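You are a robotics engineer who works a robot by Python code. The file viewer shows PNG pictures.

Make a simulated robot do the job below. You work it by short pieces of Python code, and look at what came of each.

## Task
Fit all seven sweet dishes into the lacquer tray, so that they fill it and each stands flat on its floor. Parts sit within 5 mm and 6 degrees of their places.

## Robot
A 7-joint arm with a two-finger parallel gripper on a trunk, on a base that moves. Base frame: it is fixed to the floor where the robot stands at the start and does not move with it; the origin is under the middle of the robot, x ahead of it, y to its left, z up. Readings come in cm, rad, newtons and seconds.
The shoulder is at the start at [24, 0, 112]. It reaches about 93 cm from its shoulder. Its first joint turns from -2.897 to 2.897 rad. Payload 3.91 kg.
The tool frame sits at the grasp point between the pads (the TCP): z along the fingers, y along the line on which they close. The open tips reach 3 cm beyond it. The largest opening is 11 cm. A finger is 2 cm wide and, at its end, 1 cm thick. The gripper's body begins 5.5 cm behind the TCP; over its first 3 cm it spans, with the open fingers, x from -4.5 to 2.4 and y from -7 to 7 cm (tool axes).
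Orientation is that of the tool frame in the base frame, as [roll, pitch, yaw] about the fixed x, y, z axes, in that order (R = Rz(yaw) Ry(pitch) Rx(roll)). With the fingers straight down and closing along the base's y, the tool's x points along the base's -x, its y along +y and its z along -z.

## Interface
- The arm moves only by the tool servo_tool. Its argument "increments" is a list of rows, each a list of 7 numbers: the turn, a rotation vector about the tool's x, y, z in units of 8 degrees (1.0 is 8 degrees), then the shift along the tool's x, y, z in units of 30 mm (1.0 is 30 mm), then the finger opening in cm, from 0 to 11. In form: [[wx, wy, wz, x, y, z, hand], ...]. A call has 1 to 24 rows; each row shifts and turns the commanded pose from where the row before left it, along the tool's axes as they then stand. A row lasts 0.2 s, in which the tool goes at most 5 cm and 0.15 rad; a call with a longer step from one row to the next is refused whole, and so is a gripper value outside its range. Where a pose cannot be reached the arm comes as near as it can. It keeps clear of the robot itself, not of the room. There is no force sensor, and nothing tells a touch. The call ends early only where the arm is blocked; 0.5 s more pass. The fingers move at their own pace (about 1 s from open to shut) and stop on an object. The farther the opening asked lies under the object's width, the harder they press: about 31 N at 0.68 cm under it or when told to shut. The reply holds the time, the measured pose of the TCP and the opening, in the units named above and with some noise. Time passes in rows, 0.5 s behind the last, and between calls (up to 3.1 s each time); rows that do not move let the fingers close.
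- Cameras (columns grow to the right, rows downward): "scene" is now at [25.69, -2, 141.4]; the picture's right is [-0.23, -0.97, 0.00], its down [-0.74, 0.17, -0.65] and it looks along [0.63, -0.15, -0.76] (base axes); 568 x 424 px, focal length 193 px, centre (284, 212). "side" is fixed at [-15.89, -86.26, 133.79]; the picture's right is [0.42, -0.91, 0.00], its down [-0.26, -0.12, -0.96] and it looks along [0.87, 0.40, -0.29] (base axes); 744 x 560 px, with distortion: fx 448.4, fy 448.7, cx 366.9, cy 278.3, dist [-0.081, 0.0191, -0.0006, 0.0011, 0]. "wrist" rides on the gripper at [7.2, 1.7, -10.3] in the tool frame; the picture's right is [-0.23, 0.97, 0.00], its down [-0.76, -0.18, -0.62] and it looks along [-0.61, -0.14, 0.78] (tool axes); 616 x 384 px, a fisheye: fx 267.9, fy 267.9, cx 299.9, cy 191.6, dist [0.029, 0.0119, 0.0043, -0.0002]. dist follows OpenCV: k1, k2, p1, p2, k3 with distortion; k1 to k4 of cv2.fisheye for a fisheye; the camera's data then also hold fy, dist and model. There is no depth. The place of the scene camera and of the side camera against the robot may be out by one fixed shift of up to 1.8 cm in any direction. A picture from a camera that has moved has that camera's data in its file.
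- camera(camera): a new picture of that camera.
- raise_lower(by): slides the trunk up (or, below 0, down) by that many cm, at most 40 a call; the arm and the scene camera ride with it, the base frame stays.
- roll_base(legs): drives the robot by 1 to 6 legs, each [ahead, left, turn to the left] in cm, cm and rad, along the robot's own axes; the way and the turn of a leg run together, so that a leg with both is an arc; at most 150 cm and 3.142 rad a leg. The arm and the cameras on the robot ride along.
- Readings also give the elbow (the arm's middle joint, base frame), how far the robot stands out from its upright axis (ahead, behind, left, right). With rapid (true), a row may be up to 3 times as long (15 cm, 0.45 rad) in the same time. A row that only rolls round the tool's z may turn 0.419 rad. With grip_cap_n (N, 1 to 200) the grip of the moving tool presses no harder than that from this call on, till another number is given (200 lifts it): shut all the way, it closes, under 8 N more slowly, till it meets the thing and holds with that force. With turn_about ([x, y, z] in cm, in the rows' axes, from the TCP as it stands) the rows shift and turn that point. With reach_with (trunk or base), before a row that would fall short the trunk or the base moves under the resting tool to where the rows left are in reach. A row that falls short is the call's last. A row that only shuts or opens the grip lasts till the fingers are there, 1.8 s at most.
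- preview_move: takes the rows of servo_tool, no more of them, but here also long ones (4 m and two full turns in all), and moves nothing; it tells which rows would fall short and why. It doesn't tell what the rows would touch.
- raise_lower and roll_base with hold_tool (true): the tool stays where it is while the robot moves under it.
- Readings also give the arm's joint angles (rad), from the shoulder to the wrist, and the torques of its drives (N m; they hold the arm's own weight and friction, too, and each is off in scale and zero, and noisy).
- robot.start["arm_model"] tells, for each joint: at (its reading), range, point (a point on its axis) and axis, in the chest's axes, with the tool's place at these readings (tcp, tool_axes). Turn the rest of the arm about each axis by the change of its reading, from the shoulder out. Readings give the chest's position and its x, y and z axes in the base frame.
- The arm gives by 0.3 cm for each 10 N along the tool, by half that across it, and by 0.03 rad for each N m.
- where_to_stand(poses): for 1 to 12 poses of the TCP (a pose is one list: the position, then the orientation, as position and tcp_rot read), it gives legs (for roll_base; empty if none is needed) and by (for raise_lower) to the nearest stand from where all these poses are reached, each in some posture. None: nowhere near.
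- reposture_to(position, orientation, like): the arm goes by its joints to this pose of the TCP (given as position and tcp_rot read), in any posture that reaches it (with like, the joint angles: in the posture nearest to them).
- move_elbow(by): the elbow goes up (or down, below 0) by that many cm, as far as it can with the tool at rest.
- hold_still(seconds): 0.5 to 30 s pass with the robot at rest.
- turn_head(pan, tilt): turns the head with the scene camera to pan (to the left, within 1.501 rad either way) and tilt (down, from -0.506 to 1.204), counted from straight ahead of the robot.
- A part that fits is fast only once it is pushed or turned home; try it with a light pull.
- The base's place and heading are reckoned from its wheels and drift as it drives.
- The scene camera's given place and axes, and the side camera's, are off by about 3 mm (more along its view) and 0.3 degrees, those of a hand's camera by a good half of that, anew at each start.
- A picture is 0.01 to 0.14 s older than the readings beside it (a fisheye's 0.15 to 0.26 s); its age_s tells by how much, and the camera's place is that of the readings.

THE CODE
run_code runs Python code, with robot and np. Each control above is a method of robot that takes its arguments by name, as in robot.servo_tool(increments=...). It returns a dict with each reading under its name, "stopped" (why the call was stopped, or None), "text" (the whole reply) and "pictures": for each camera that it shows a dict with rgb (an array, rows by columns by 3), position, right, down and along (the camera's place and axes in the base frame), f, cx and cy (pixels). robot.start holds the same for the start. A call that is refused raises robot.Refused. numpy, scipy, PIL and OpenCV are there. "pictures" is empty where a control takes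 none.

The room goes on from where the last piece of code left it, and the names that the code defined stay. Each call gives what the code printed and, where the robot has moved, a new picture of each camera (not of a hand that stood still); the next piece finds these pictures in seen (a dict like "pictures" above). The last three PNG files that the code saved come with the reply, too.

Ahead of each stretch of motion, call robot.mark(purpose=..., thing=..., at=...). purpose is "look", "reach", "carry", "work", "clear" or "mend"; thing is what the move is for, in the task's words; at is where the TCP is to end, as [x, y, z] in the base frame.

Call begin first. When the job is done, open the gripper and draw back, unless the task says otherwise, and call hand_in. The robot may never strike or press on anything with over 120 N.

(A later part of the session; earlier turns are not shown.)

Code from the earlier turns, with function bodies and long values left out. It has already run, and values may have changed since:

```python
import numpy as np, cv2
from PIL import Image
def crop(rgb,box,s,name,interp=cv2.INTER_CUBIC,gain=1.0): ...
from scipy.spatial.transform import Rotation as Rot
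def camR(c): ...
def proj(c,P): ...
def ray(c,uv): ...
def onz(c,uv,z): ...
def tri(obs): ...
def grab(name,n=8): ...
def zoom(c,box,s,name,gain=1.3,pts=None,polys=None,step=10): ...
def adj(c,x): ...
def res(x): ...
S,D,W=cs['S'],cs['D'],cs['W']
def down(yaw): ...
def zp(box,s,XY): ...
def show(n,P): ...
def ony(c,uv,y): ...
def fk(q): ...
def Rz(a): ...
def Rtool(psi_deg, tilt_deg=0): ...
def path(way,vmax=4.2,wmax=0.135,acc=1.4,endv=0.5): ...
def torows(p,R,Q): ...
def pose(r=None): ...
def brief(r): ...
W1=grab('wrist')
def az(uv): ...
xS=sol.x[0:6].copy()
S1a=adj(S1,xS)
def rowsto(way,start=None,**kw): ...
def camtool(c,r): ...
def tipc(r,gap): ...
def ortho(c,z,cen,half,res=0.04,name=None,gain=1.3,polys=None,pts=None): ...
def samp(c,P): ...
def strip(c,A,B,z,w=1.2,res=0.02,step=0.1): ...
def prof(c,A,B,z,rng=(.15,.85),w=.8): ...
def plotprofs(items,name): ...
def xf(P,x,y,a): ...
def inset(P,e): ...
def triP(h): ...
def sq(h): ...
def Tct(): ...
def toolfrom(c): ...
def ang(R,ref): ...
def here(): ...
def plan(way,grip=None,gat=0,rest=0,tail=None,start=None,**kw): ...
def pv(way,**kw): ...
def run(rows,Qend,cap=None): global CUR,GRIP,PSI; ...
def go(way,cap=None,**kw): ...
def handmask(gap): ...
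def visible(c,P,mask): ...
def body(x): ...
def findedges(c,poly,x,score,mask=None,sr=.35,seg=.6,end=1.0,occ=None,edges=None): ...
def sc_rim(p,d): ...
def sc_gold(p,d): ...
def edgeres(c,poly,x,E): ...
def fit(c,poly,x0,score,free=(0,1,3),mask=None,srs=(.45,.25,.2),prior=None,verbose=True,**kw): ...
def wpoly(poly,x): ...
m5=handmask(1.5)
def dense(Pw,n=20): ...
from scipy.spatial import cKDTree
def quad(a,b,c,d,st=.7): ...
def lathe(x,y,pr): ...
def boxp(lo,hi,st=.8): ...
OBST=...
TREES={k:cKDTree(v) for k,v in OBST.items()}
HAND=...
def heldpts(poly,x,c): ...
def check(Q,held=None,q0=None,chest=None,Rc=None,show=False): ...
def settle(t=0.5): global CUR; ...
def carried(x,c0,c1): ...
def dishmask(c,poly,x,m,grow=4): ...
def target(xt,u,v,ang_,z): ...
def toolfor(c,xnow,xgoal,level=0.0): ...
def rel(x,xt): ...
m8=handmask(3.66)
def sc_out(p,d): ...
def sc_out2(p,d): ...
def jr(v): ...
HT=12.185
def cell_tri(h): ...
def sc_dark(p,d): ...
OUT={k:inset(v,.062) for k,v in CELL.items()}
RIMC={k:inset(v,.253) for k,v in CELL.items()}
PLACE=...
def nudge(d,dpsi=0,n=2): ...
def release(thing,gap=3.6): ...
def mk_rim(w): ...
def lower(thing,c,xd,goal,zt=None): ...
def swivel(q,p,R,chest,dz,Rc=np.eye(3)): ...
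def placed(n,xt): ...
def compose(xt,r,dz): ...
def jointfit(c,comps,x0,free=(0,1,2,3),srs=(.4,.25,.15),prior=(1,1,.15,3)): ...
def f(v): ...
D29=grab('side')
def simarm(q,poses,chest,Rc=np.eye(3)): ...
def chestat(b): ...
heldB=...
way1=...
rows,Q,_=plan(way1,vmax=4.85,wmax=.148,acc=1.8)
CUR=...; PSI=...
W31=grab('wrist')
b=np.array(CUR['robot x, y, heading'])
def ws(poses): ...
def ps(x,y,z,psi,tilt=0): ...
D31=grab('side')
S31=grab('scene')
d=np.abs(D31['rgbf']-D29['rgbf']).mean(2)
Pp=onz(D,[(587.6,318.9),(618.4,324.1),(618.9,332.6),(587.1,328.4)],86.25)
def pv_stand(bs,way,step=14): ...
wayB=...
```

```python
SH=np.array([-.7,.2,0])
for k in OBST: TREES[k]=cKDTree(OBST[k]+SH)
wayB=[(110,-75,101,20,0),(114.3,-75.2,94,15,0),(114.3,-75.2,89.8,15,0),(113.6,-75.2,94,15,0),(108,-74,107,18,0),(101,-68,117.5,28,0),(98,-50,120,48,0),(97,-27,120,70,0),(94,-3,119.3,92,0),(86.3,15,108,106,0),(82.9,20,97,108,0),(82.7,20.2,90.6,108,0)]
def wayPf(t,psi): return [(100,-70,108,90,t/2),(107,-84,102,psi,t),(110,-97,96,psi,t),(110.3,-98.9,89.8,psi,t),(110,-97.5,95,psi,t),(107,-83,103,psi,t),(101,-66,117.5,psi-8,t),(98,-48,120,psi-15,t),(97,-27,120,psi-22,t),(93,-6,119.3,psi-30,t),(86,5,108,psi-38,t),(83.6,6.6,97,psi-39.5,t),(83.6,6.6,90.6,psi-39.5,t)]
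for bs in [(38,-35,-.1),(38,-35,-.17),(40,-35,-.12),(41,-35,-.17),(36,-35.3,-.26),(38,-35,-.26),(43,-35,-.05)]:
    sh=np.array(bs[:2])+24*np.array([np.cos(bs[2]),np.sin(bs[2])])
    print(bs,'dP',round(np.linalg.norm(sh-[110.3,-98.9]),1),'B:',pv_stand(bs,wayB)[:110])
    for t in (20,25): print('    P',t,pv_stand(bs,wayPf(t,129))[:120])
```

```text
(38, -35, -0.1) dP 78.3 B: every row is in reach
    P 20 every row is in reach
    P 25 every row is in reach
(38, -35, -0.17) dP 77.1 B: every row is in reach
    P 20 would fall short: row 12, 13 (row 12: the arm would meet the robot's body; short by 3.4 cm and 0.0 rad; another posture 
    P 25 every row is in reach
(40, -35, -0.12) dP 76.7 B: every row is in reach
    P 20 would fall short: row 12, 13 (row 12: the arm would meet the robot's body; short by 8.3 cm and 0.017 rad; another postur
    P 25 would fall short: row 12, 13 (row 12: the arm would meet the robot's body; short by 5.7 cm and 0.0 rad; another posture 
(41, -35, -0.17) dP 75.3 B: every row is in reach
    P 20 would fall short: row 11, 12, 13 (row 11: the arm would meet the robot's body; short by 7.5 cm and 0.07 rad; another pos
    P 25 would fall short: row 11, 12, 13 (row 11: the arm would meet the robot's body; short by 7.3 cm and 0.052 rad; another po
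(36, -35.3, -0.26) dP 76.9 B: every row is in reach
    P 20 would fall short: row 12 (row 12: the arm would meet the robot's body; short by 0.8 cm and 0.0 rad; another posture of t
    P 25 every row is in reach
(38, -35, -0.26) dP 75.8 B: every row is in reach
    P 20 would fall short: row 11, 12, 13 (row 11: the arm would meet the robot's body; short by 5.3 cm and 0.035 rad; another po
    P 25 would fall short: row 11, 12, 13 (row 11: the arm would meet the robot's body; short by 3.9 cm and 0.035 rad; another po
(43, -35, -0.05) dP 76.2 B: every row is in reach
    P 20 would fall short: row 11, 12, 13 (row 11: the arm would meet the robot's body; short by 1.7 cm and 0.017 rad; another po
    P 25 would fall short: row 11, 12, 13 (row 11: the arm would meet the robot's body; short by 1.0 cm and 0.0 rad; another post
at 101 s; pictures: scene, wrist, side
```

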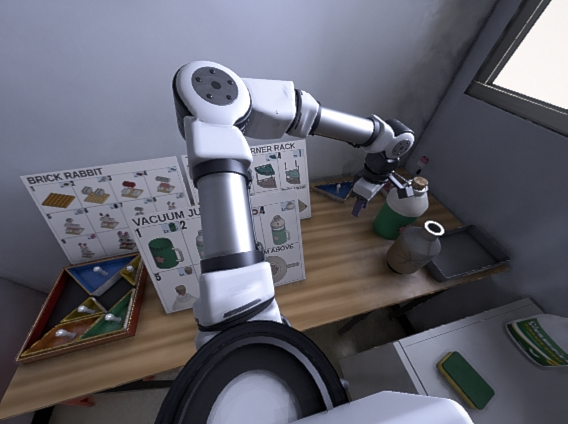

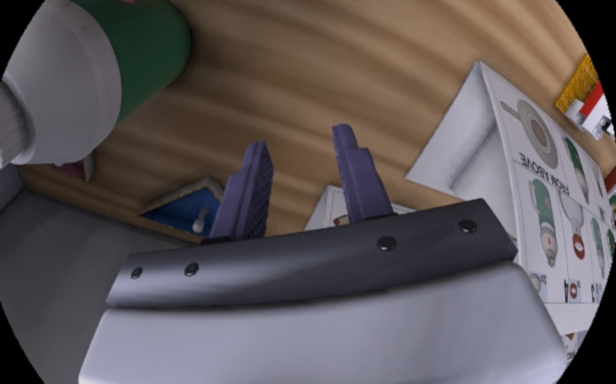

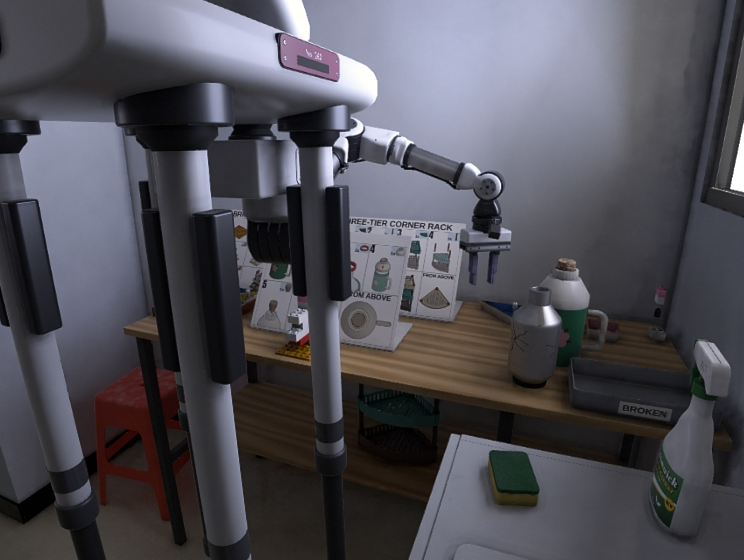

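```python
bB=np.array([38,-35,-.1]); b0=np.array(CUR['robot x, y, heading']); q=np.array(CUR['joint angles'])
for f_ in np.linspace(0,1,3):
    ch,Rc=chestat(b0+(bB-b0)*f_); t,Rt,pts,_=fk(q); p=Rc@t+ch; P=pts@Rc.T+ch
    arm=np.r_[np.linspace(P[1],P[3],15),np.linspace(P[3],P[5],15)]; hand=HAND@(Rc@Rt).T+p
    print(p,P[3],{k:(float(round(T_.query(arm)[0].min()-5,1)),float(round(T_.query(hand)[0].min(),1))) for k,T_ in TREES.items() if k in('card1','card3','jug','flask','wall')})
psi0=ang(Rc@Rt,30)[0]
Q2=path([(*p,psi0,0,0),(110,-75,100,18,0,0),(114.3,-75.2,94.3,15,0,0),(114.3,-75.2,89.8,15,0,0)]); o2=check(Q2,q0=q,chest=ch,Rc=Rc)
Q3=path([(*w,0) for w in wayB[2:]],vmax=4.85,wmax=.147); o3=check(Q3,heldB,q0=o2[-1][0],chest=ch,Rc=Rc)
back=[(82.7,20.2,90.6,108,0),(82.8,20,95,108,0),(87,12,109,110,3),(93,-6,116.5,113,8),(96,-30,117,118,14),(99,-55,116,123,20),(103,-73,108,127,24),(106,-83,103,129,25)]
Q4=path([(*w,0) for w in back],vmax=4.85,wmax=.147); o4=check(Q4,q0=o3[-1][0],chest=ch,Rc=Rc,show=True)
Q5=path([(*w,0) for w in [back[-1],(109.5,-95,98,129,25),(110.3,-98.9,94,129,25),(110.3,-98.9,89.6,129,25)]])
check(Q5,q0=o4[-1][0],chest=ch,Rc=Rc,show=True);
```

```text
[ 89.38 -68.87 103.69] [ 84.46 -34.61 134.29] {'card1': (14.8, 11.5), 'card3': (27.8, 21.1), 'flask': (20.2, 9.8), 'jug': (18.6, 8.7), 'wall': (28.5, 25.8)}
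[ 91.56 -71.71 103.69] [ 89.   -37.19 134.29] {'card1': (15.0, 14.0), 'card3': (26.3, 20.9), 'flask': (19.9, 9.3), 'jug': (16.6, 6.2), 'wall': (26.5, 24.1)}
[ 93.48 -74.39 103.69] [ 93.28 -39.77 134.29] {'card1': (15.3, 16.8), 'card3': (24.8, 20.7), 'flask': (20.0, 9.3), 'jug': (15.1, 3.9), 'wall': (22.6, 22.7)}
10 rows, clearances [(('arm', 'card1'), (2.9, 9)), (('hand', 'wall'), (3.2, 9)), (('arm', 'wall'), (4.0, 9)), (('hand', 'jug'), (4.1, 0)), (('arm', 'card3'), (5.9, 9))]
end q [-0.    1.65  1.89  1.11  1.35  1.33  1.71] elbow [ 97.35 -44.25 118.26] max e 0.0 q range [-0.15  1.65  1.75  1.11  1.12  1.29  1.02] [-0.    2.06  1.89  1.81  1.35  1.42  1.71]
33 rows, clearances [(('dish', 'card2'), (2.9, 32)), (('dish', 'card1'), (3.2, 21)), (('hand', 'wall'), (3.3, 0)), (('arm', 'card1'), (3.5, 0)), (('arm', 'wall'), (4.1, 0)), (('dish', 'card3'), (4.1, 4)), (('dish', 'wall'), (4.7, 0)), (('arm', 'card3'), (6.4, 0)), (('hand', 'card1'), (6.7, 20))]
end q [-1.98  1.54  1.67  1.31  1.58  1.46  1.82] elbow [ 54.43  -2.03 114.92] max e 0.0 q range [-1.98  1.54  1.05  1.12  1.03  1.34  0.95] [-0.01  2.07  1.88  2.07  1.58  1.86  1.82]
0 [ 82.71  20.18  91.79 108.     0.  ] [-1.98  1.55  1.66  1.31  1.57  1.48  1.82] [ 54.35  -2.03 115.52] 0.0
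3 [ 84.28  17.37 102.46 108.66   0.98] [-1.99  1.69  1.54  1.39  1.44  1.62  1.74] [ 54.13  -2.33 120.84] 0.0
6 [ 88.79   7.71 111.98 110.78   4.31] [-1.97  1.81  1.4   1.57  1.25  1.73  1.45] [ 54.9   -3.08 125.57] 0.0
9 [ 92.86  -5.31 116.46 112.87   7.82] [-1.93  1.89  1.29  1.81  1.06  1.69  1.09] [ 56.52  -3.8  128.79] 0.0
12 [ 94.86 -19.62 116.91 115.79  11.45] [-1.84  1.93  1.19  2.06  0.95  1.55  0.68] [ 59.59  -4.06 130.36] 0.0
15 [ 96.47 -33.99 116.97 118.8   14.98] [-1.61  2.    1.14  2.21  0.91  1.38  0.27] [ 67.04  -5.48 132.73] 0.0
18 [ 98.07 -48.35 116.45 121.64  18.44] [-1.24  2.08  1.19  2.22  1.    1.22 -0.16] [ 77.86 -10.81 135.1 ] 0.0
21 [100.38 -62.24 113.83 124.6   21.78] [-0.77  2.07  1.38  2.09  1.23  1.14 -0.52] [ 88.43 -20.66 134.48] 0.0
24 [103.43 -74.61 107.23 127.34  24.21] [-0.36  1.94  1.6   1.87  1.51  1.11 -0.74] [ 95.24 -32.06 129.42] 0.0
27 [105.73 -82.16 103.44 128.84  24.95] [-0.14  1.85  1.69  1.64  1.6   1.1  -0.76] [ 96.72 -39.65 125.95] 0.0
28 [106. -83. 103. 129.  25.] [-0.11  1.84  1.7   1.61  1.6   1.1  -0.76] [ 96.76 -40.52 125.57] 0.0
29 rows, clearances [(('hand', 'jug'), (3.2, 28)), (('hand', 'card1'), (3.4, 9))]
end q [-0.11  1.84  1.7   1.61  1.6   1.1  -0.76] elbow [ 96.76 -40.52 125.57] max e 0.0 q range [-1.99  1.55  1.14  1.31  0.91  1.1  -0.76] [-0.11  2.1   1.7   2.23  1.6   1.73  1.82]
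0 [106.34 -84.03 102.84 129.    25.  ] [-0.08  1.83  1.71  1.57  1.6   1.1  -0.75] [ 96.73 -41.57 125.25] 0.0
3 [108.97 -92.84  99.36 129.    25.  ] [ 0.19  1.72  1.76  1.16  1.6   1.09 -0.61] [ 95.03 -51.09 121.19] 0.0
6 [110.3  -98.9   92.29 129.    25.  ] [ 0.45  1.56  1.78  0.72  1.6   1.02 -0.44] [ 90.74 -59.18 115.49] 0.0
8 [110.3 -98.9  89.6 129.   25. ] [ 0.46  1.52  1.79  0.69  1.61  0.99 -0.43] [ 90.38 -59.54 114.02] 0.0
9 rows, clearances [(('hand', 'jug'), (2.2, 1)), (('arm', 'jug'), (2.7, 8)), (('hand', 'bricks'), (3.6, 8)), (('arm', 'card1'), (4.9, 4))]
end q [ 0.46  1.52  1.79  0.69  1.61  0.99 -0.43] elbow [ 90.38 -59.54 114.02] max e 0.0001 q range [-0.08  1.52  1.71  0.69  1.59  0.99 -0.75] [ 0.46  1.83  1.79  1.57  1.61  1.1  -0.43]
at 101 s; pictures: none, as the robot has not moved
```

```python
robot.mark(purpose="mend",thing="rear large blue sweet dish",at=[93.5,-74.4,103.7])
CUR=robot.roll_base(legs=[[9.0,2.6,-0.135]]); brief(CUR); PSI=28
W32=grab('wrist'); zoom(W32,(0,0,616,300),2.5,'a.png',step=20,gain=1.5)
S32=grab('scene'); Sa=adj(S32,xS)
```

```text
{'stopped': None, 'time_s': 102.5, 'position': [93.77, -74.25, 103.65], 'tcp_rot': [3.14, 0.006, -2.653], 'finger_gap': 3.65, 'joint angles': [-0.134, 2.11, 1.801, 1.838, 1.086, 1.246, 1.0], 'elbow': [93.54, -39.55, 134.04], 'chest position': [52.11, -36.41, 116.38], 'robot x, y, heading': [38.22, -35.11, -0.098]}
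at 102 s; pictures: scene, wrist, side, a.png
```

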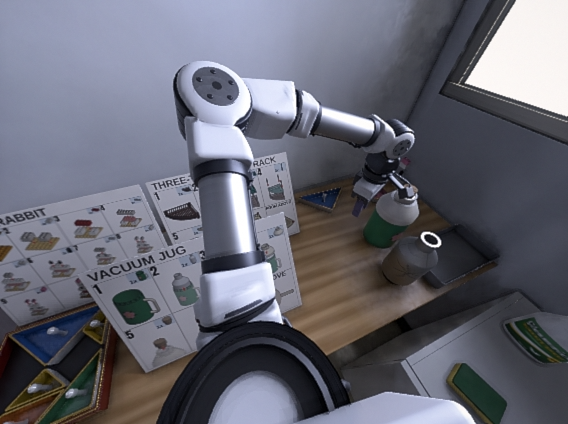

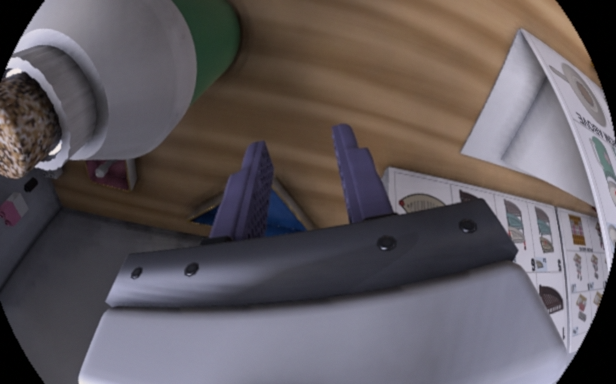

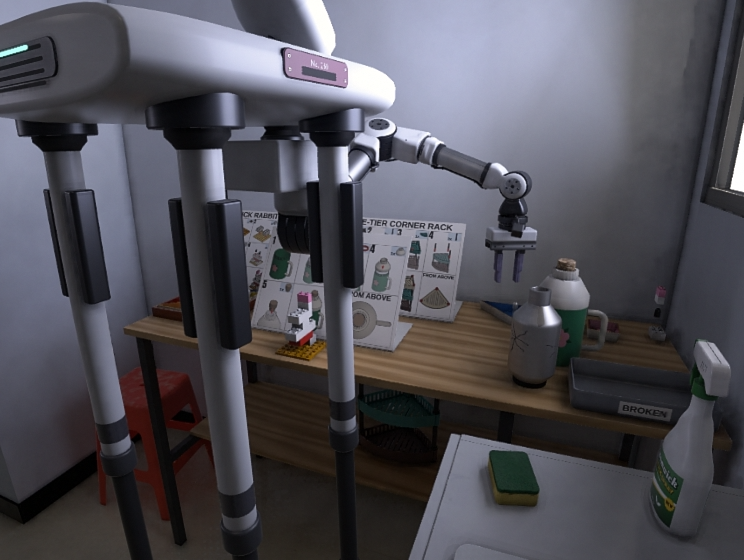

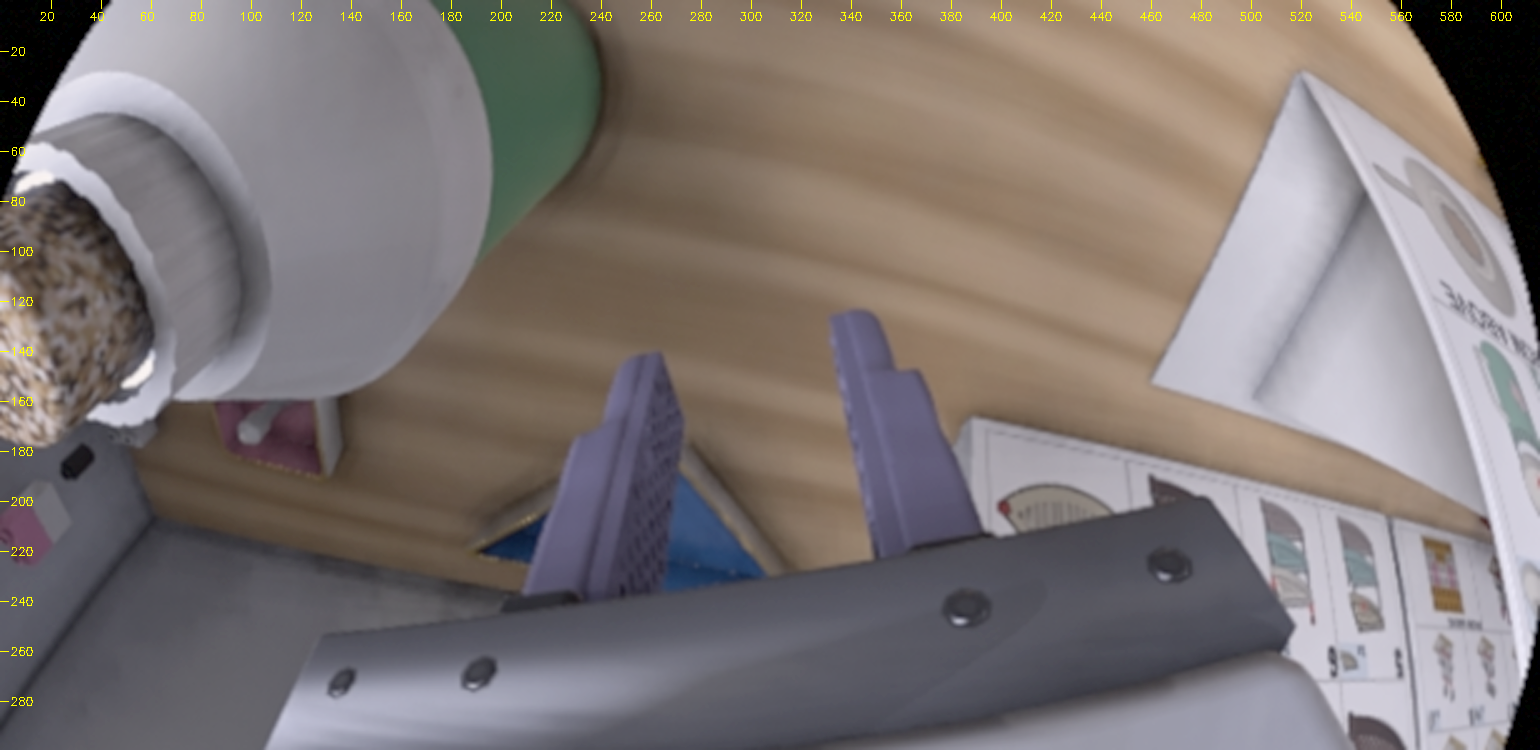

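```python
print('card corners',onz(W32,[(520,28),(388,166.5)],83.7),'(were 78.44,-50.45; 103.01,-59.32)')
print('P knob',onz(W32,[(100.5,172)],87.65),'P far corners',onz(W32,[(131,190),(90,177)],86.25))
print('wall foot',onz(W32,[(62,206),(130,220),(195,233)],83.7))
xb2,Pb2=fit(W32,RIMC['B'],[114.4,-75.2,86.25,180.6,0,0],sc_rim,mask=m8,srs=(.7,.4,.25))
xts,Pt=fit(Sa,sq(HT),[83.2,12.4,86.42,3.5,0,0],sc_gold,free=(0,1,3),end=1.5,seg=1.5,srs=(.9,.5,.3))
zoom(Sa,(0,290,150,424),7,'a.png',polys=[proj(Sa,dense(wpoly(sq(HT),xts)))]);
way=[(103,-74.6,102.5,23,0),(111.5,-75.1,99,17,0),(114.2,-75.2,95,15,0)]
Q=pv(way); check(Q,show=True);
```

```text
card corners [[ 78.14 -50.23  83.7 ]
 [102.62 -59.14  83.7 ]] (were 78.44,-50.45; 103.01,-59.32)
P knob [[110.63 -98.7   87.65]] P far corners [[ 114.12  -94.82   86.25]
 [ 113.42 -102.31   86.25]]
wall foot [[ 125.64 -114.95   83.7 ]
 [ 124.3   -98.12   83.7 ]
 [ 123.72  -85.27   83.7 ]]
fit [114.324, -75.399, 86.25, 180.536, 0.0, 0.0] n 13 mad 0.011 [(0, 11, 0.0), (2, 2, 0.036)]
fit [83.165, 12.549, 86.42, 3.373, 0.0, 0.0] n 24 mad 0.019 [(0, 12, -0.003), (1, 12, 0.001)]
9 rows; every row is in reach
0 [ 94.95 -74.34 103.56  27.47  -0.33] [-0.14  2.06  1.77  1.81  1.13  1.29  1.02] [ 94.27 -39.29 132.73] 0.0
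3 [104.53 -74.67 102.16  22.02   0.  ] [-0.13  1.9   1.76  1.53  1.23  1.41  1.32] [ 96.44 -39.74 127.4 ] 0.0
6 [112.96 -75.16  97.32  15.93   0.  ] [-0.04  1.77  1.82  1.2   1.3   1.41  1.65] [ 97.29 -42.91 122.49] 0.0
8 [114.2 -75.2  95.   15.    0. ] [-0.02  1.73  1.84  1.14  1.32  1.39  1.7 ] [ 97.4  -43.64 120.94] 0.0
9 rows, clearances [(('hand', 'wall'), (3.3, 8)), (('arm', 'wall'), (4.1, 8)), (('hand', 'jug'), (4.3, 0)), (('arm', 'card1'), (5.1, 8)), (('arm', 'card3'), (7.9, 8))]
end q [-0.02  1.73  1.84  1.14  1.32  1.39  1.7 ] elbow [ 97.4  -43.64 120.94] max e 0.0 q range [-0.15  1.73  1.75  1.14  1.13  1.29  1.02] [-0.02  2.06  1.84  1.81  1.32  1.42  1.7 ]
at 102 s; pictures: scene, wrist, side, a.png
```

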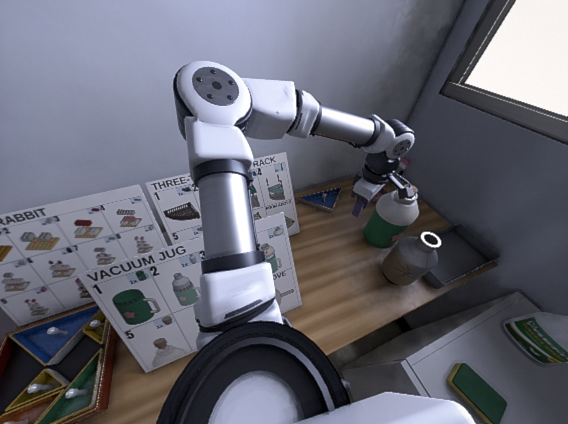

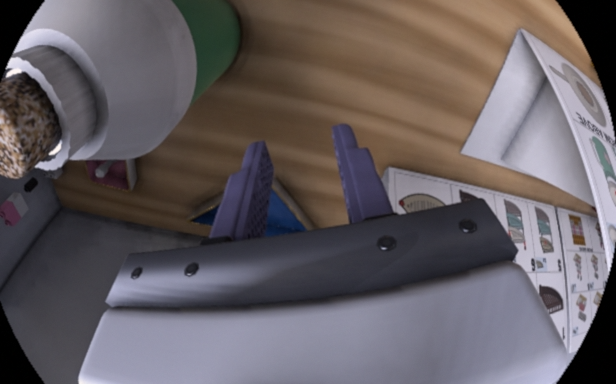

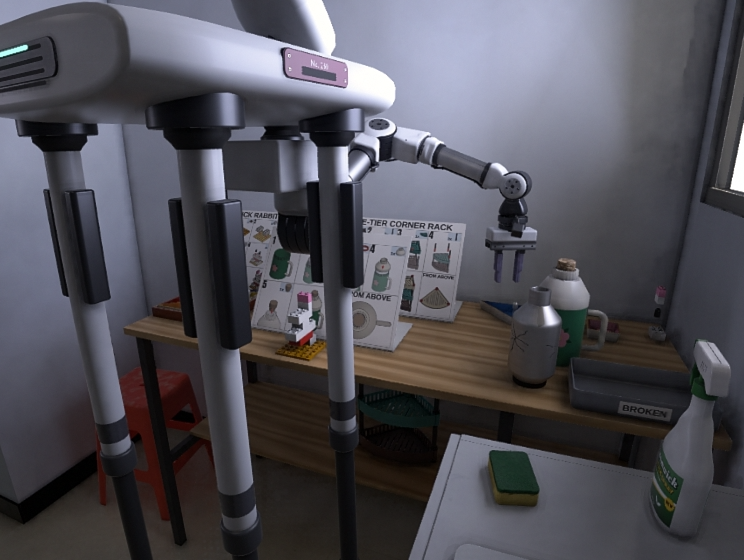

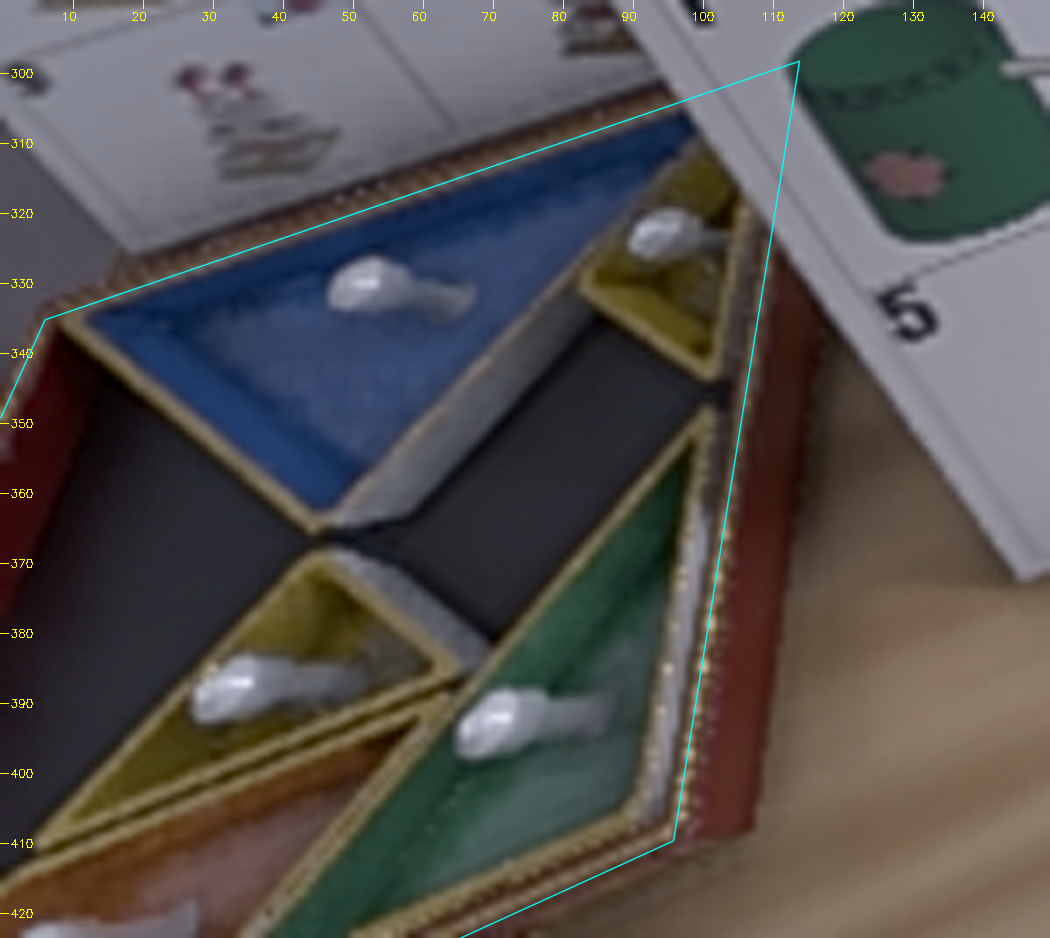

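```python
SH=np.array([-.4,.2,0])
for k in OBST: TREES[k]=cKDTree(OBST[k]+(SH if k!='wall' else [-.7,.2,0]))
robot.mark(purpose="reach",thing="rear large blue sweet dish",at=[114.5,-75.3,89.7])
Q=go([(103,-74.6,102.5,23,0),(111.5,-75.1,99,16,0),(114.3,-75.3,95,13,0)])
W33=settle()
xb2,Pb2=fit(W33,RIMC['B'],[114.5,-75.3,86.25,180.6,0,0],sc_rim,mask=m8,srs=(.5,.3,.2)); fit(W33,RIMC['B'],xb2,sc_rim,mask=m8,srs=(.2,),free=(0,1,2,3))
zoom(W33,(0,0,616,300),2.5,'a.png',step=20,gain=1.5,pts=proj(W33,np.r_[Pb2,[[xb2[0],xb2[1],87.7]]]))
check(path([(*here()[0],13,0,0),(xb2[0],xb2[1],89.7,13,0,0)]));
D33=grab('side'); zoom(D33,(320,130,600,340),5,'b.png',gain=1.5,step=20);
```

```text
{'stopped': None, 'time_s': 104.7, 'position': [114.16, -75.18, 95.03], 'tcp_rot': [-3.138, -0.006, -2.915], 'finger_gap': 3.65, 'joint angles': [-0.021, 1.695, 1.798, 1.134, 1.354, 1.419, 1.737], 'elbow': [97.54, -43.37, 120.26], 'chest position': [52.15, -36.34, 116.4], 'robot x, y, heading': [38.27, -35.1, -0.098]}
tool [114.16 -75.37  95.  ] err [-0.14 -0.07 -0.  ] [-0.15  0.34 -0.05] torq [-0.22, 21.74, -6.81, -1.66, 0.22, -0.04, 0.01]
settled 105.2 [114.17 -75.36  95.06] [12.99  0.32] 3.65
fit [114.586, -75.169, 86.25, 180.637, 0.0, 0.0] n 60 mad 0.007 [(0, 22, -0.002), (1, 22, -0.006), (2, 16, -0.036)]
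fit [114.602, -75.164, 86.164, 180.565, 0.0, 0.0] n 60 mad 0.01 [(0, 22, 0.001), (1, 22, -0.002), (2, 16, 0.001)]
4 rows, clearances [(('arm', 'card1'), (2.1, 3)), (('hand', 'wall'), (3.1, 3)), (('arm', 'wall'), (3.7, 3)), (('arm', 'card3'), (5.7, 3))]
end q [-0.    1.62  1.84  1.1   1.4   1.35  1.74] elbow [ 97.63 -44.03 117.34] max e 0.0 q range [-0.02  1.62  1.81  1.1   1.37  1.35  1.73] [-0.    1.68  1.84  1.13  1.4   1.41  1.74]
at 105 s; pictures: scene, wrist, side, a.png, b.png
```

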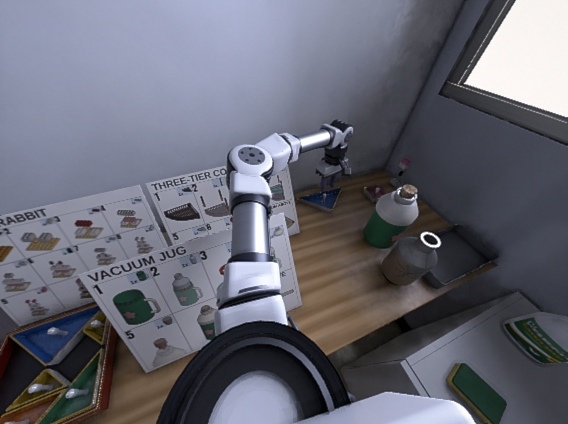

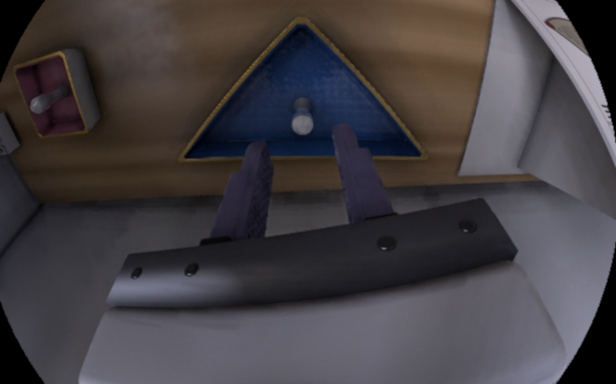

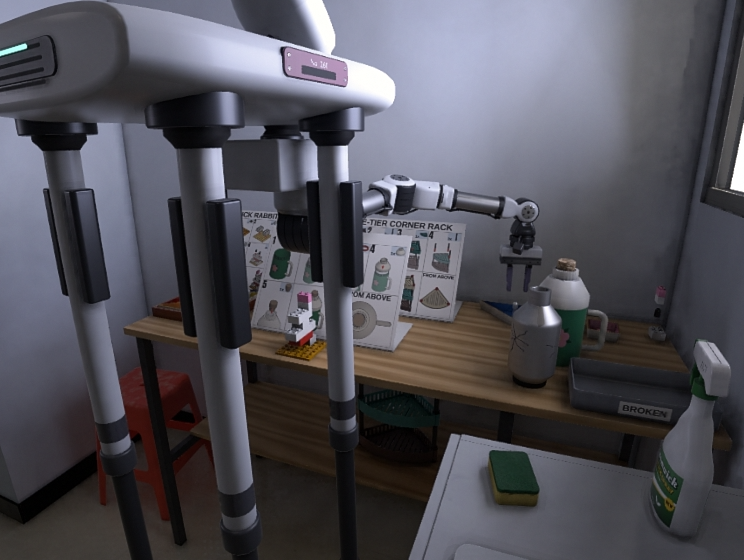

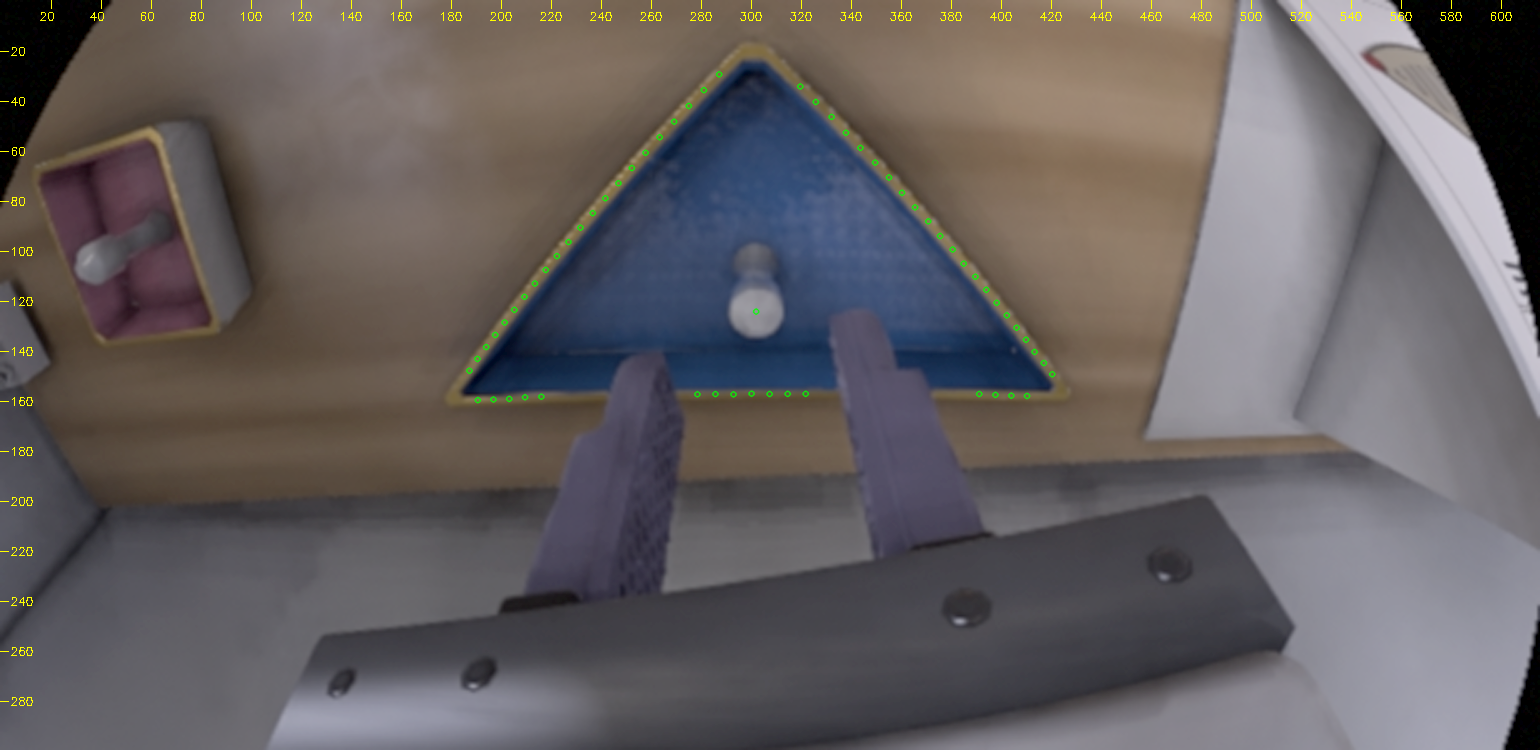

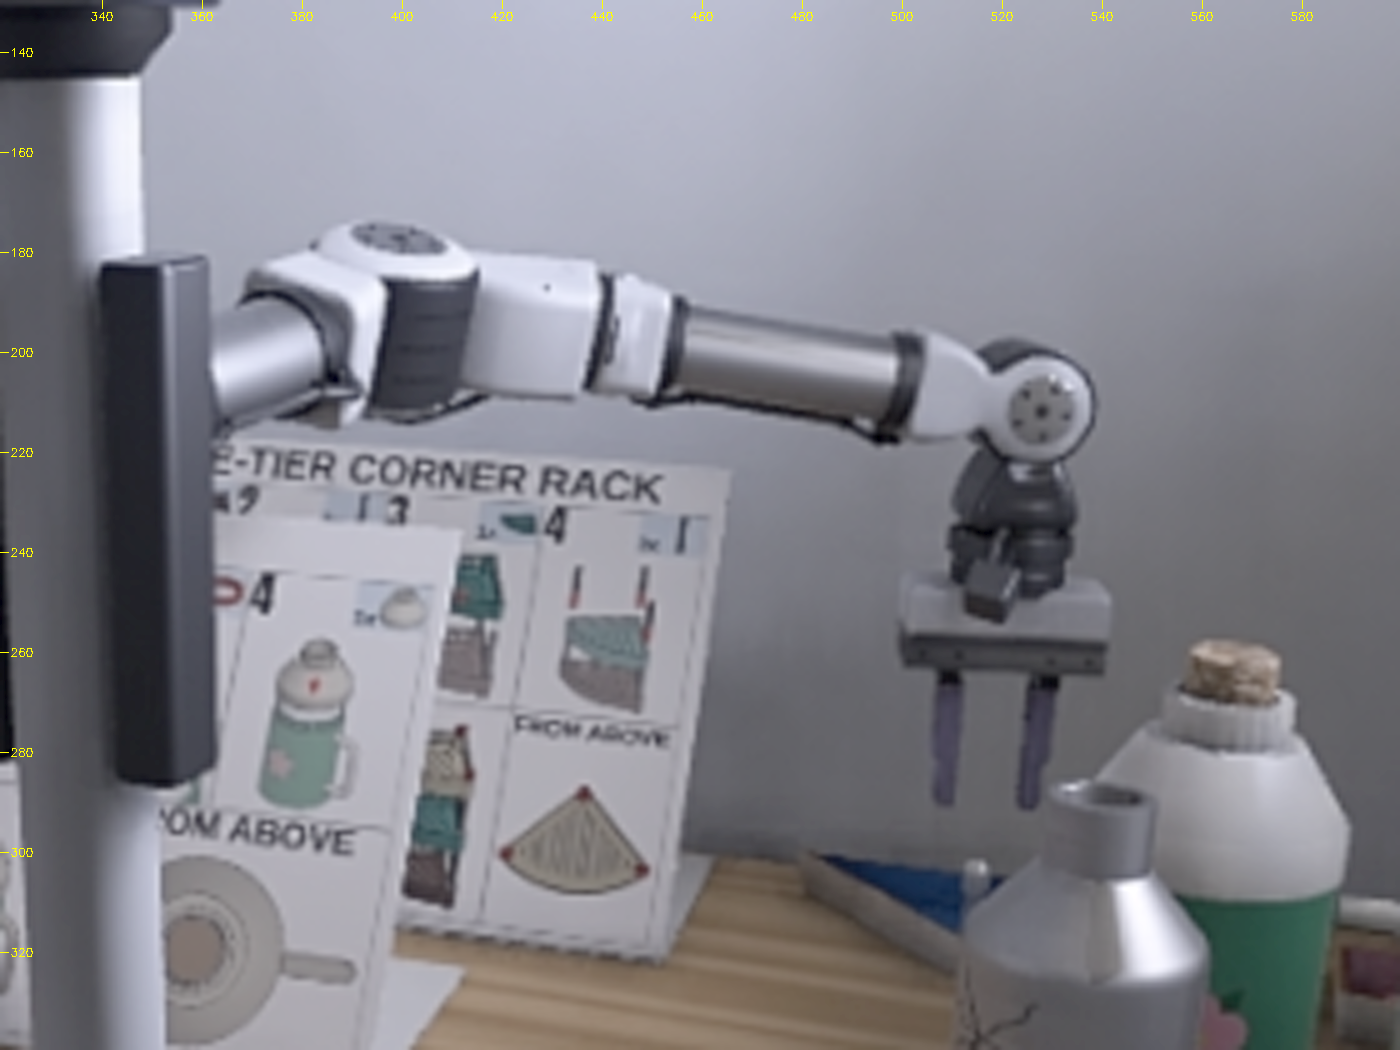

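```python
SCP=mk_rim([.5,1,-.8])
xp33,Pp=fit(W33,RIMC['P'],[110.6,-98.8,86.25,-2,0,0],SCP,mask=m8,srs=(.6,.35,.25),end=.8); print('P knob',onz(W33,[(39,104)],87.65),tri([(W33,(39,104)),(W32,(100.5,172))]))
ortho(W33,86.25,(110.6,-98.8),8,0.02,'a.png',polys=[wpoly(OUT['P'],xp33)],gain=1.6)
CUR=robot.move_elbow(by=5); brief(CUR)
Q=go([(114.58,-75.17,92,13,0),(114.59,-75.17,89.7,13,0)],rest=1,tail=0,vmax=2.0)
W34=grab('wrist')
xb34,P=fit(W34,RIMC['B'],xb2,sc_rim,mask=m5,srs=(.3,.2)); xb34,_=fit(W34,RIMC['B'],xb34,sc_rim,mask=m5,srs=(.2,),free=(0,1,2,3))
zoom(W34,(0,0,616,300),2.5,'b.png',step=20,gain=1.5,pts=proj(W34,P));
```

```text
fit [110.732, -99.12, 86.25, -0.989, 0.0, 0.0] n 39 mad 0.012 [(0, 10, -0.088), (1, 10, -0.011), (2, 10, -0.011), (3, 9, -0.01)]
P knob [[110.7  -98.83  87.65]] (array([110.67, -98.75,  87.66]), [0.05, 0.05])
{'stopped': None, 'time_s': 106.1, 'position': [114.14, -75.24, 95.12], 'tcp_rot': [-3.137, -0.006, -2.915], 'finger_gap': 3.65, 'joint angles': [0.033, 1.847, 2.054, 1.136, 1.093, 1.272, 1.791], 'elbow': [96.6, -45.05, 124.73], 'chest position': [52.18, -36.35, 116.4], 'robot x, y, heading': [38.27, -35.1, -0.098]}
{'stopped': None, 'time_s': 108.8, 'position': [114.47, -75.04, 89.84], 'tcp_rot': [-3.14, 0.006, -2.915], 'finger_gap': 1.46, 'joint angles': [0.052, 1.773, 2.112, 1.119, 1.131, 1.196, 1.787], 'elbow': [96.87, -45.51, 121.88], 'chest position': [52.13, -36.48, 116.54], 'robot x, y, heading': [38.27, -35.1, -0.098]}
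tool [114.41 -75.24  89.68] err [-0.18 -0.07 -0.02] [ 0.1  -0.27 -0.05] torq [0.27, 21.53, -5.62, -3.52, 0.15, 0.02, 0.08]
fit [114.479, -75.089, 86.25, 180.617, 0.0, 0.0] n 62 mad 0.009 [(0, 22, -0.006), (1, 22, -0.002), (2, 18, -0.083)]
fit [114.484, -75.086, 86.145, 180.579, 0.0, 0.0] n 62 mad 0.005 [(0, 22, 0.002), (1, 22, 0.002), (2, 18, 0.001)]
at 109 s; pictures: scene, wrist, side, a.png, b.png
```

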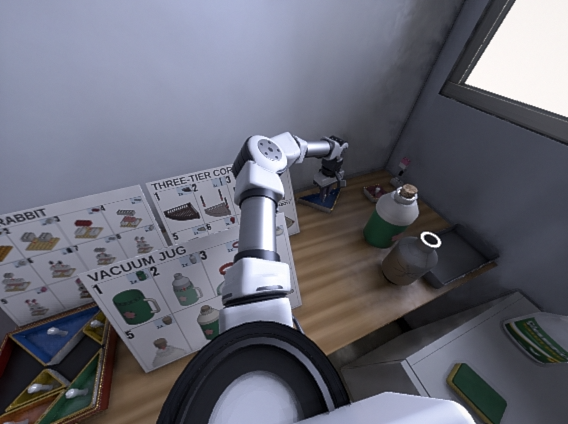

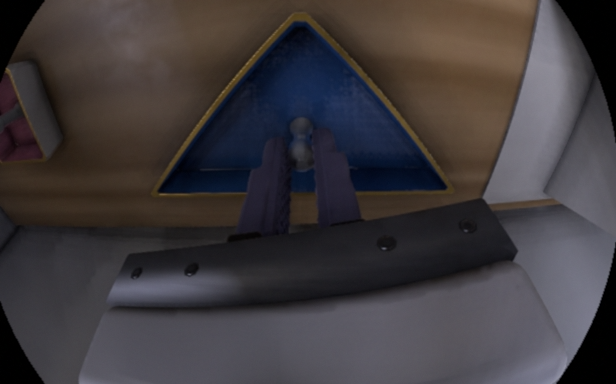

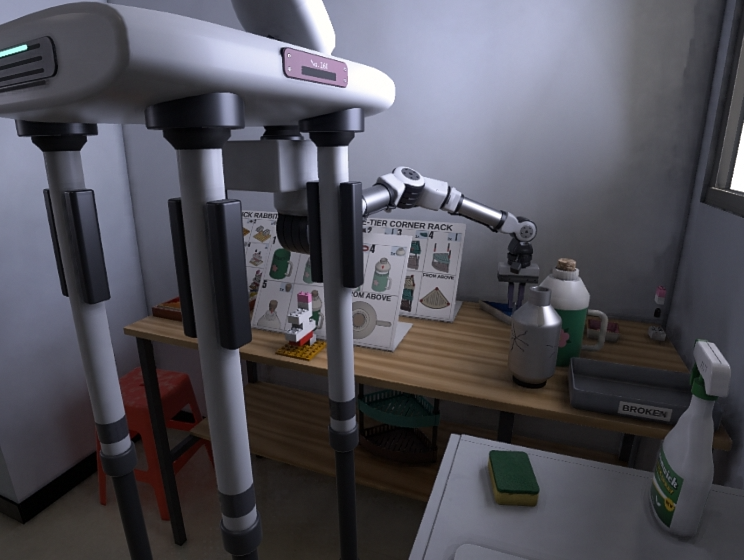

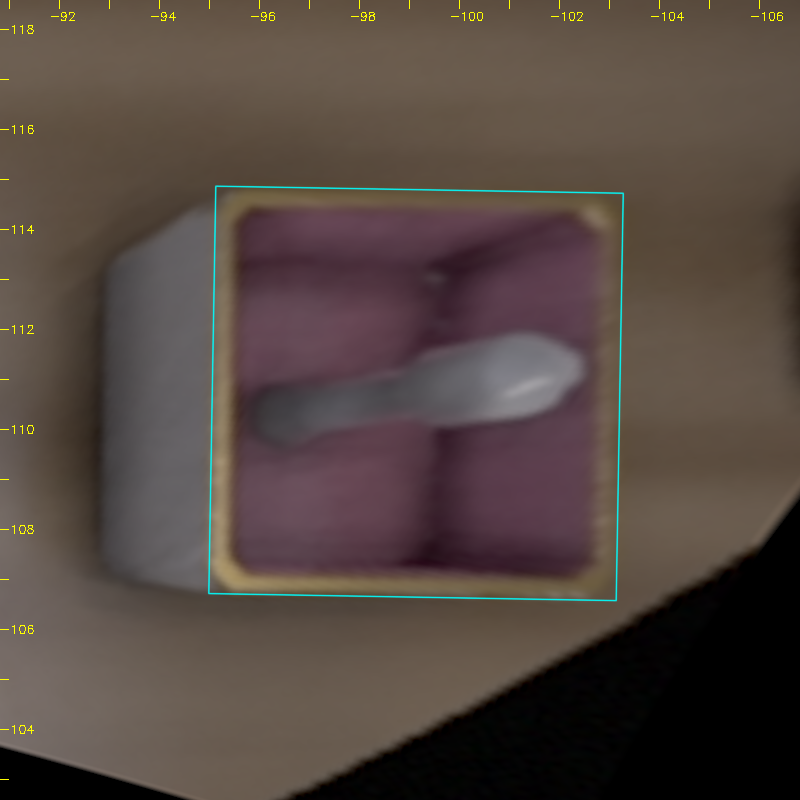

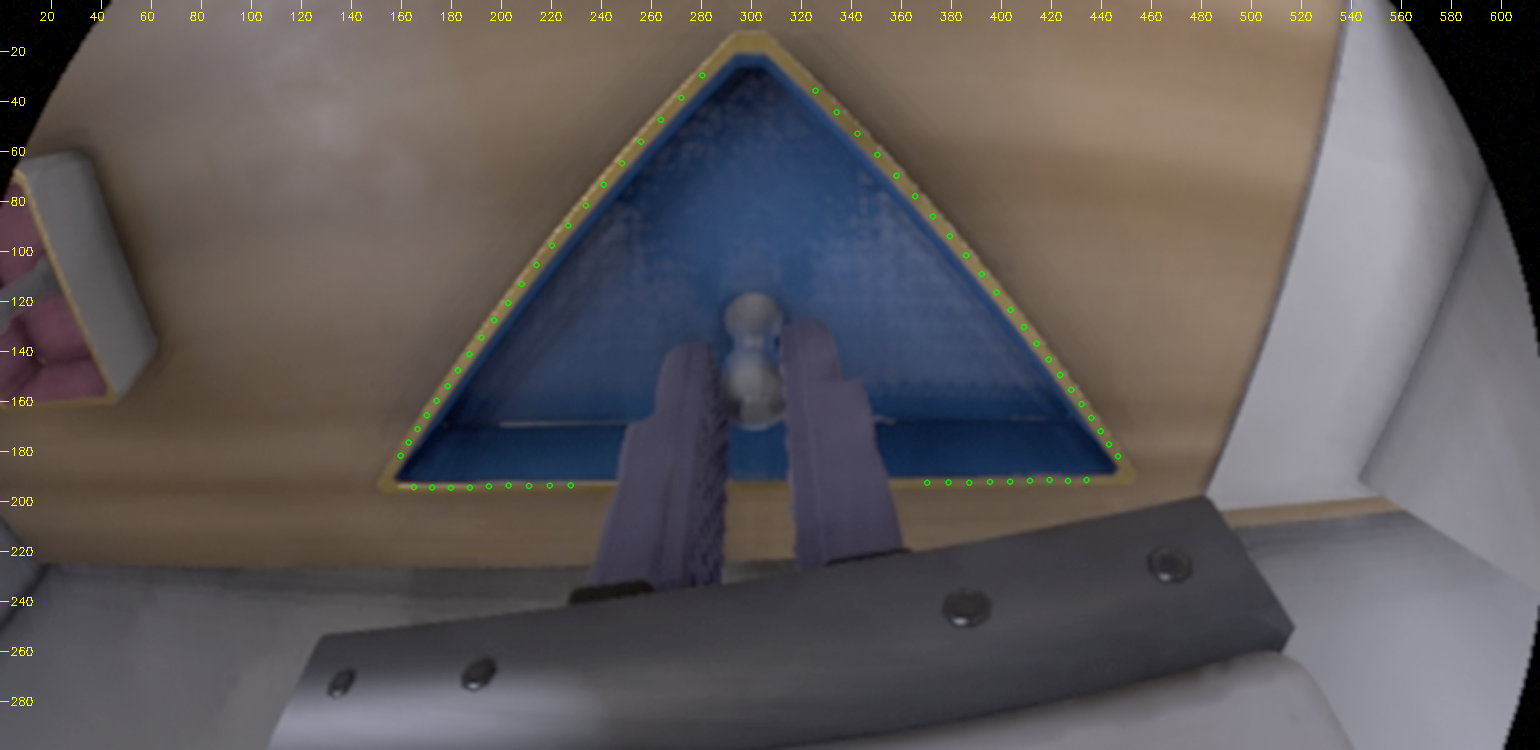

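```python
XT=np.array([83.55,12.4,86.42,3.5,0,0]); ZB=toolfrom(W34)[0][2]
held=heldpts(OUT['B'],xb34,W34)
T=toolfor(W34,xb34,target(XT,*PLACE['B2'],90.35)); print(T)
wa=[(113.6,-75.3,94,13,0),(108,-74.5,107,16,0),(102,-70,117,24,0),(99.5,-61,120.5,34,0)]
wb=[(97.5,-45,121,50,0),(96.5,-25,121,70,0),(93.5,-2,120,91,0),(86.3,15.5,109.5,T[3]-2,0),(T[0]+.2,T[1]-.1,98.5,T[3],0),T]
Q=pv(wa+wb,vmax=4.85,wmax=.147); check(Q,held,show=True);
```

```text
(np.float64(83.22294693128742), np.float64(20.136264705321373), np.float64(93.88798541629436), np.float64(105.86680507267785), 0)
33 rows; every row is in reach
0 [114.24 -75.27  90.83  12.95  -0.18] [0.05 1.79 2.1  1.13 1.12 1.21 1.78] [ 96.78 -45.66 122.64] 0.0
3 [110.86 -75.03 101.3   14.13   0.  ] [-0.02  1.98  2.01  1.29  1.04  1.31  1.69] [ 95.36 -43.27 129.48] 0.0
6 [104.26 -72.47 113.51  20.04   0.  ] [-0.2   2.08  1.67  1.5   1.05  1.52  1.43] [ 93.8  -37.85 133.93] 0.0
9 [ 99.64 -61.75 120.43  33.21   0.  ] [-0.56  2.11  1.34  1.77  0.99  1.66  1.16] [ 90.88 -27.03 135.8 ] 0.0
12 [ 97.72 -47.69 120.99  47.34   0.  ] [-0.95  1.97  1.1   2.01  1.    1.79  1.01] [ 85.82 -14.9  131.92] 0.0
15 [ 96.94 -33.49 121.    61.63   0.  ] [-1.33  1.88  1.03  2.06  1.02  1.86  1.07] [ 75.97  -6.62 129.4 ] 0.0
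18 [ 96.02 -19.31 120.93  75.43   0.  ] [-1.65  1.87  1.08  1.96  1.08  1.88  1.25] [ 65.91  -3.67 128.92] 0.0
21 [ 94.13  -5.24 120.27  88.3    0.  ] [-1.83  1.9   1.2   1.75  1.17  1.86  1.46] [ 59.88  -3.66 129.26] 0.0
24 [ 90.21   7.64 116.4   98.57   0.  ] [-1.92  1.87  1.35  1.53  1.27  1.79  1.65] [ 56.99  -3.49 127.92] 0.0
27 [ 85.39  17.09 107.12 104.62   0.  ] [-1.96  1.76  1.51  1.36  1.4   1.67  1.8 ] [ 55.33  -2.58 123.41] 0.0
30 [ 83.31  20.09  96.74 105.87   0.  ] [-1.97  1.62  1.61  1.31  1.51  1.54  1.86] [ 54.73  -2.06 118.12] 0.0
32 [ 83.22  20.14  93.89 105.87   0.  ] [-1.97  1.58  1.64  1.31  1.54  1.5   1.86] [ 54.73  -2.03 116.69] 0.0
33 rows, clearances [(('hand', 'wall'), (3.5, 0)), (('dish', 'card1'), (3.8, 22)), (('arm', 'wall'), (4.1, 0)), (('dish', 'card2'), (4.3, 32)), (('dish', 'card3'), (4.4, 4)), (('dish', 'wall'), (4.5, 0)), (('arm', 'card1'), (6.6, 0)), (('hand', 'card1'), (7.3, 21)), (('arm', 'card3'), (7.6, 0))]
end q [-1.97  1.58  1.64  1.31  1.54  1.5   1.86] elbow [ 54.73  -2.03 116.69] max e 0.0001 q range [-1.97  1.58  1.03  1.13  0.98  1.21  1.01] [0.05 2.14 2.1  2.06 1.54 1.88 1.86]
at 109 s; pictures: scene, wrist, side
```

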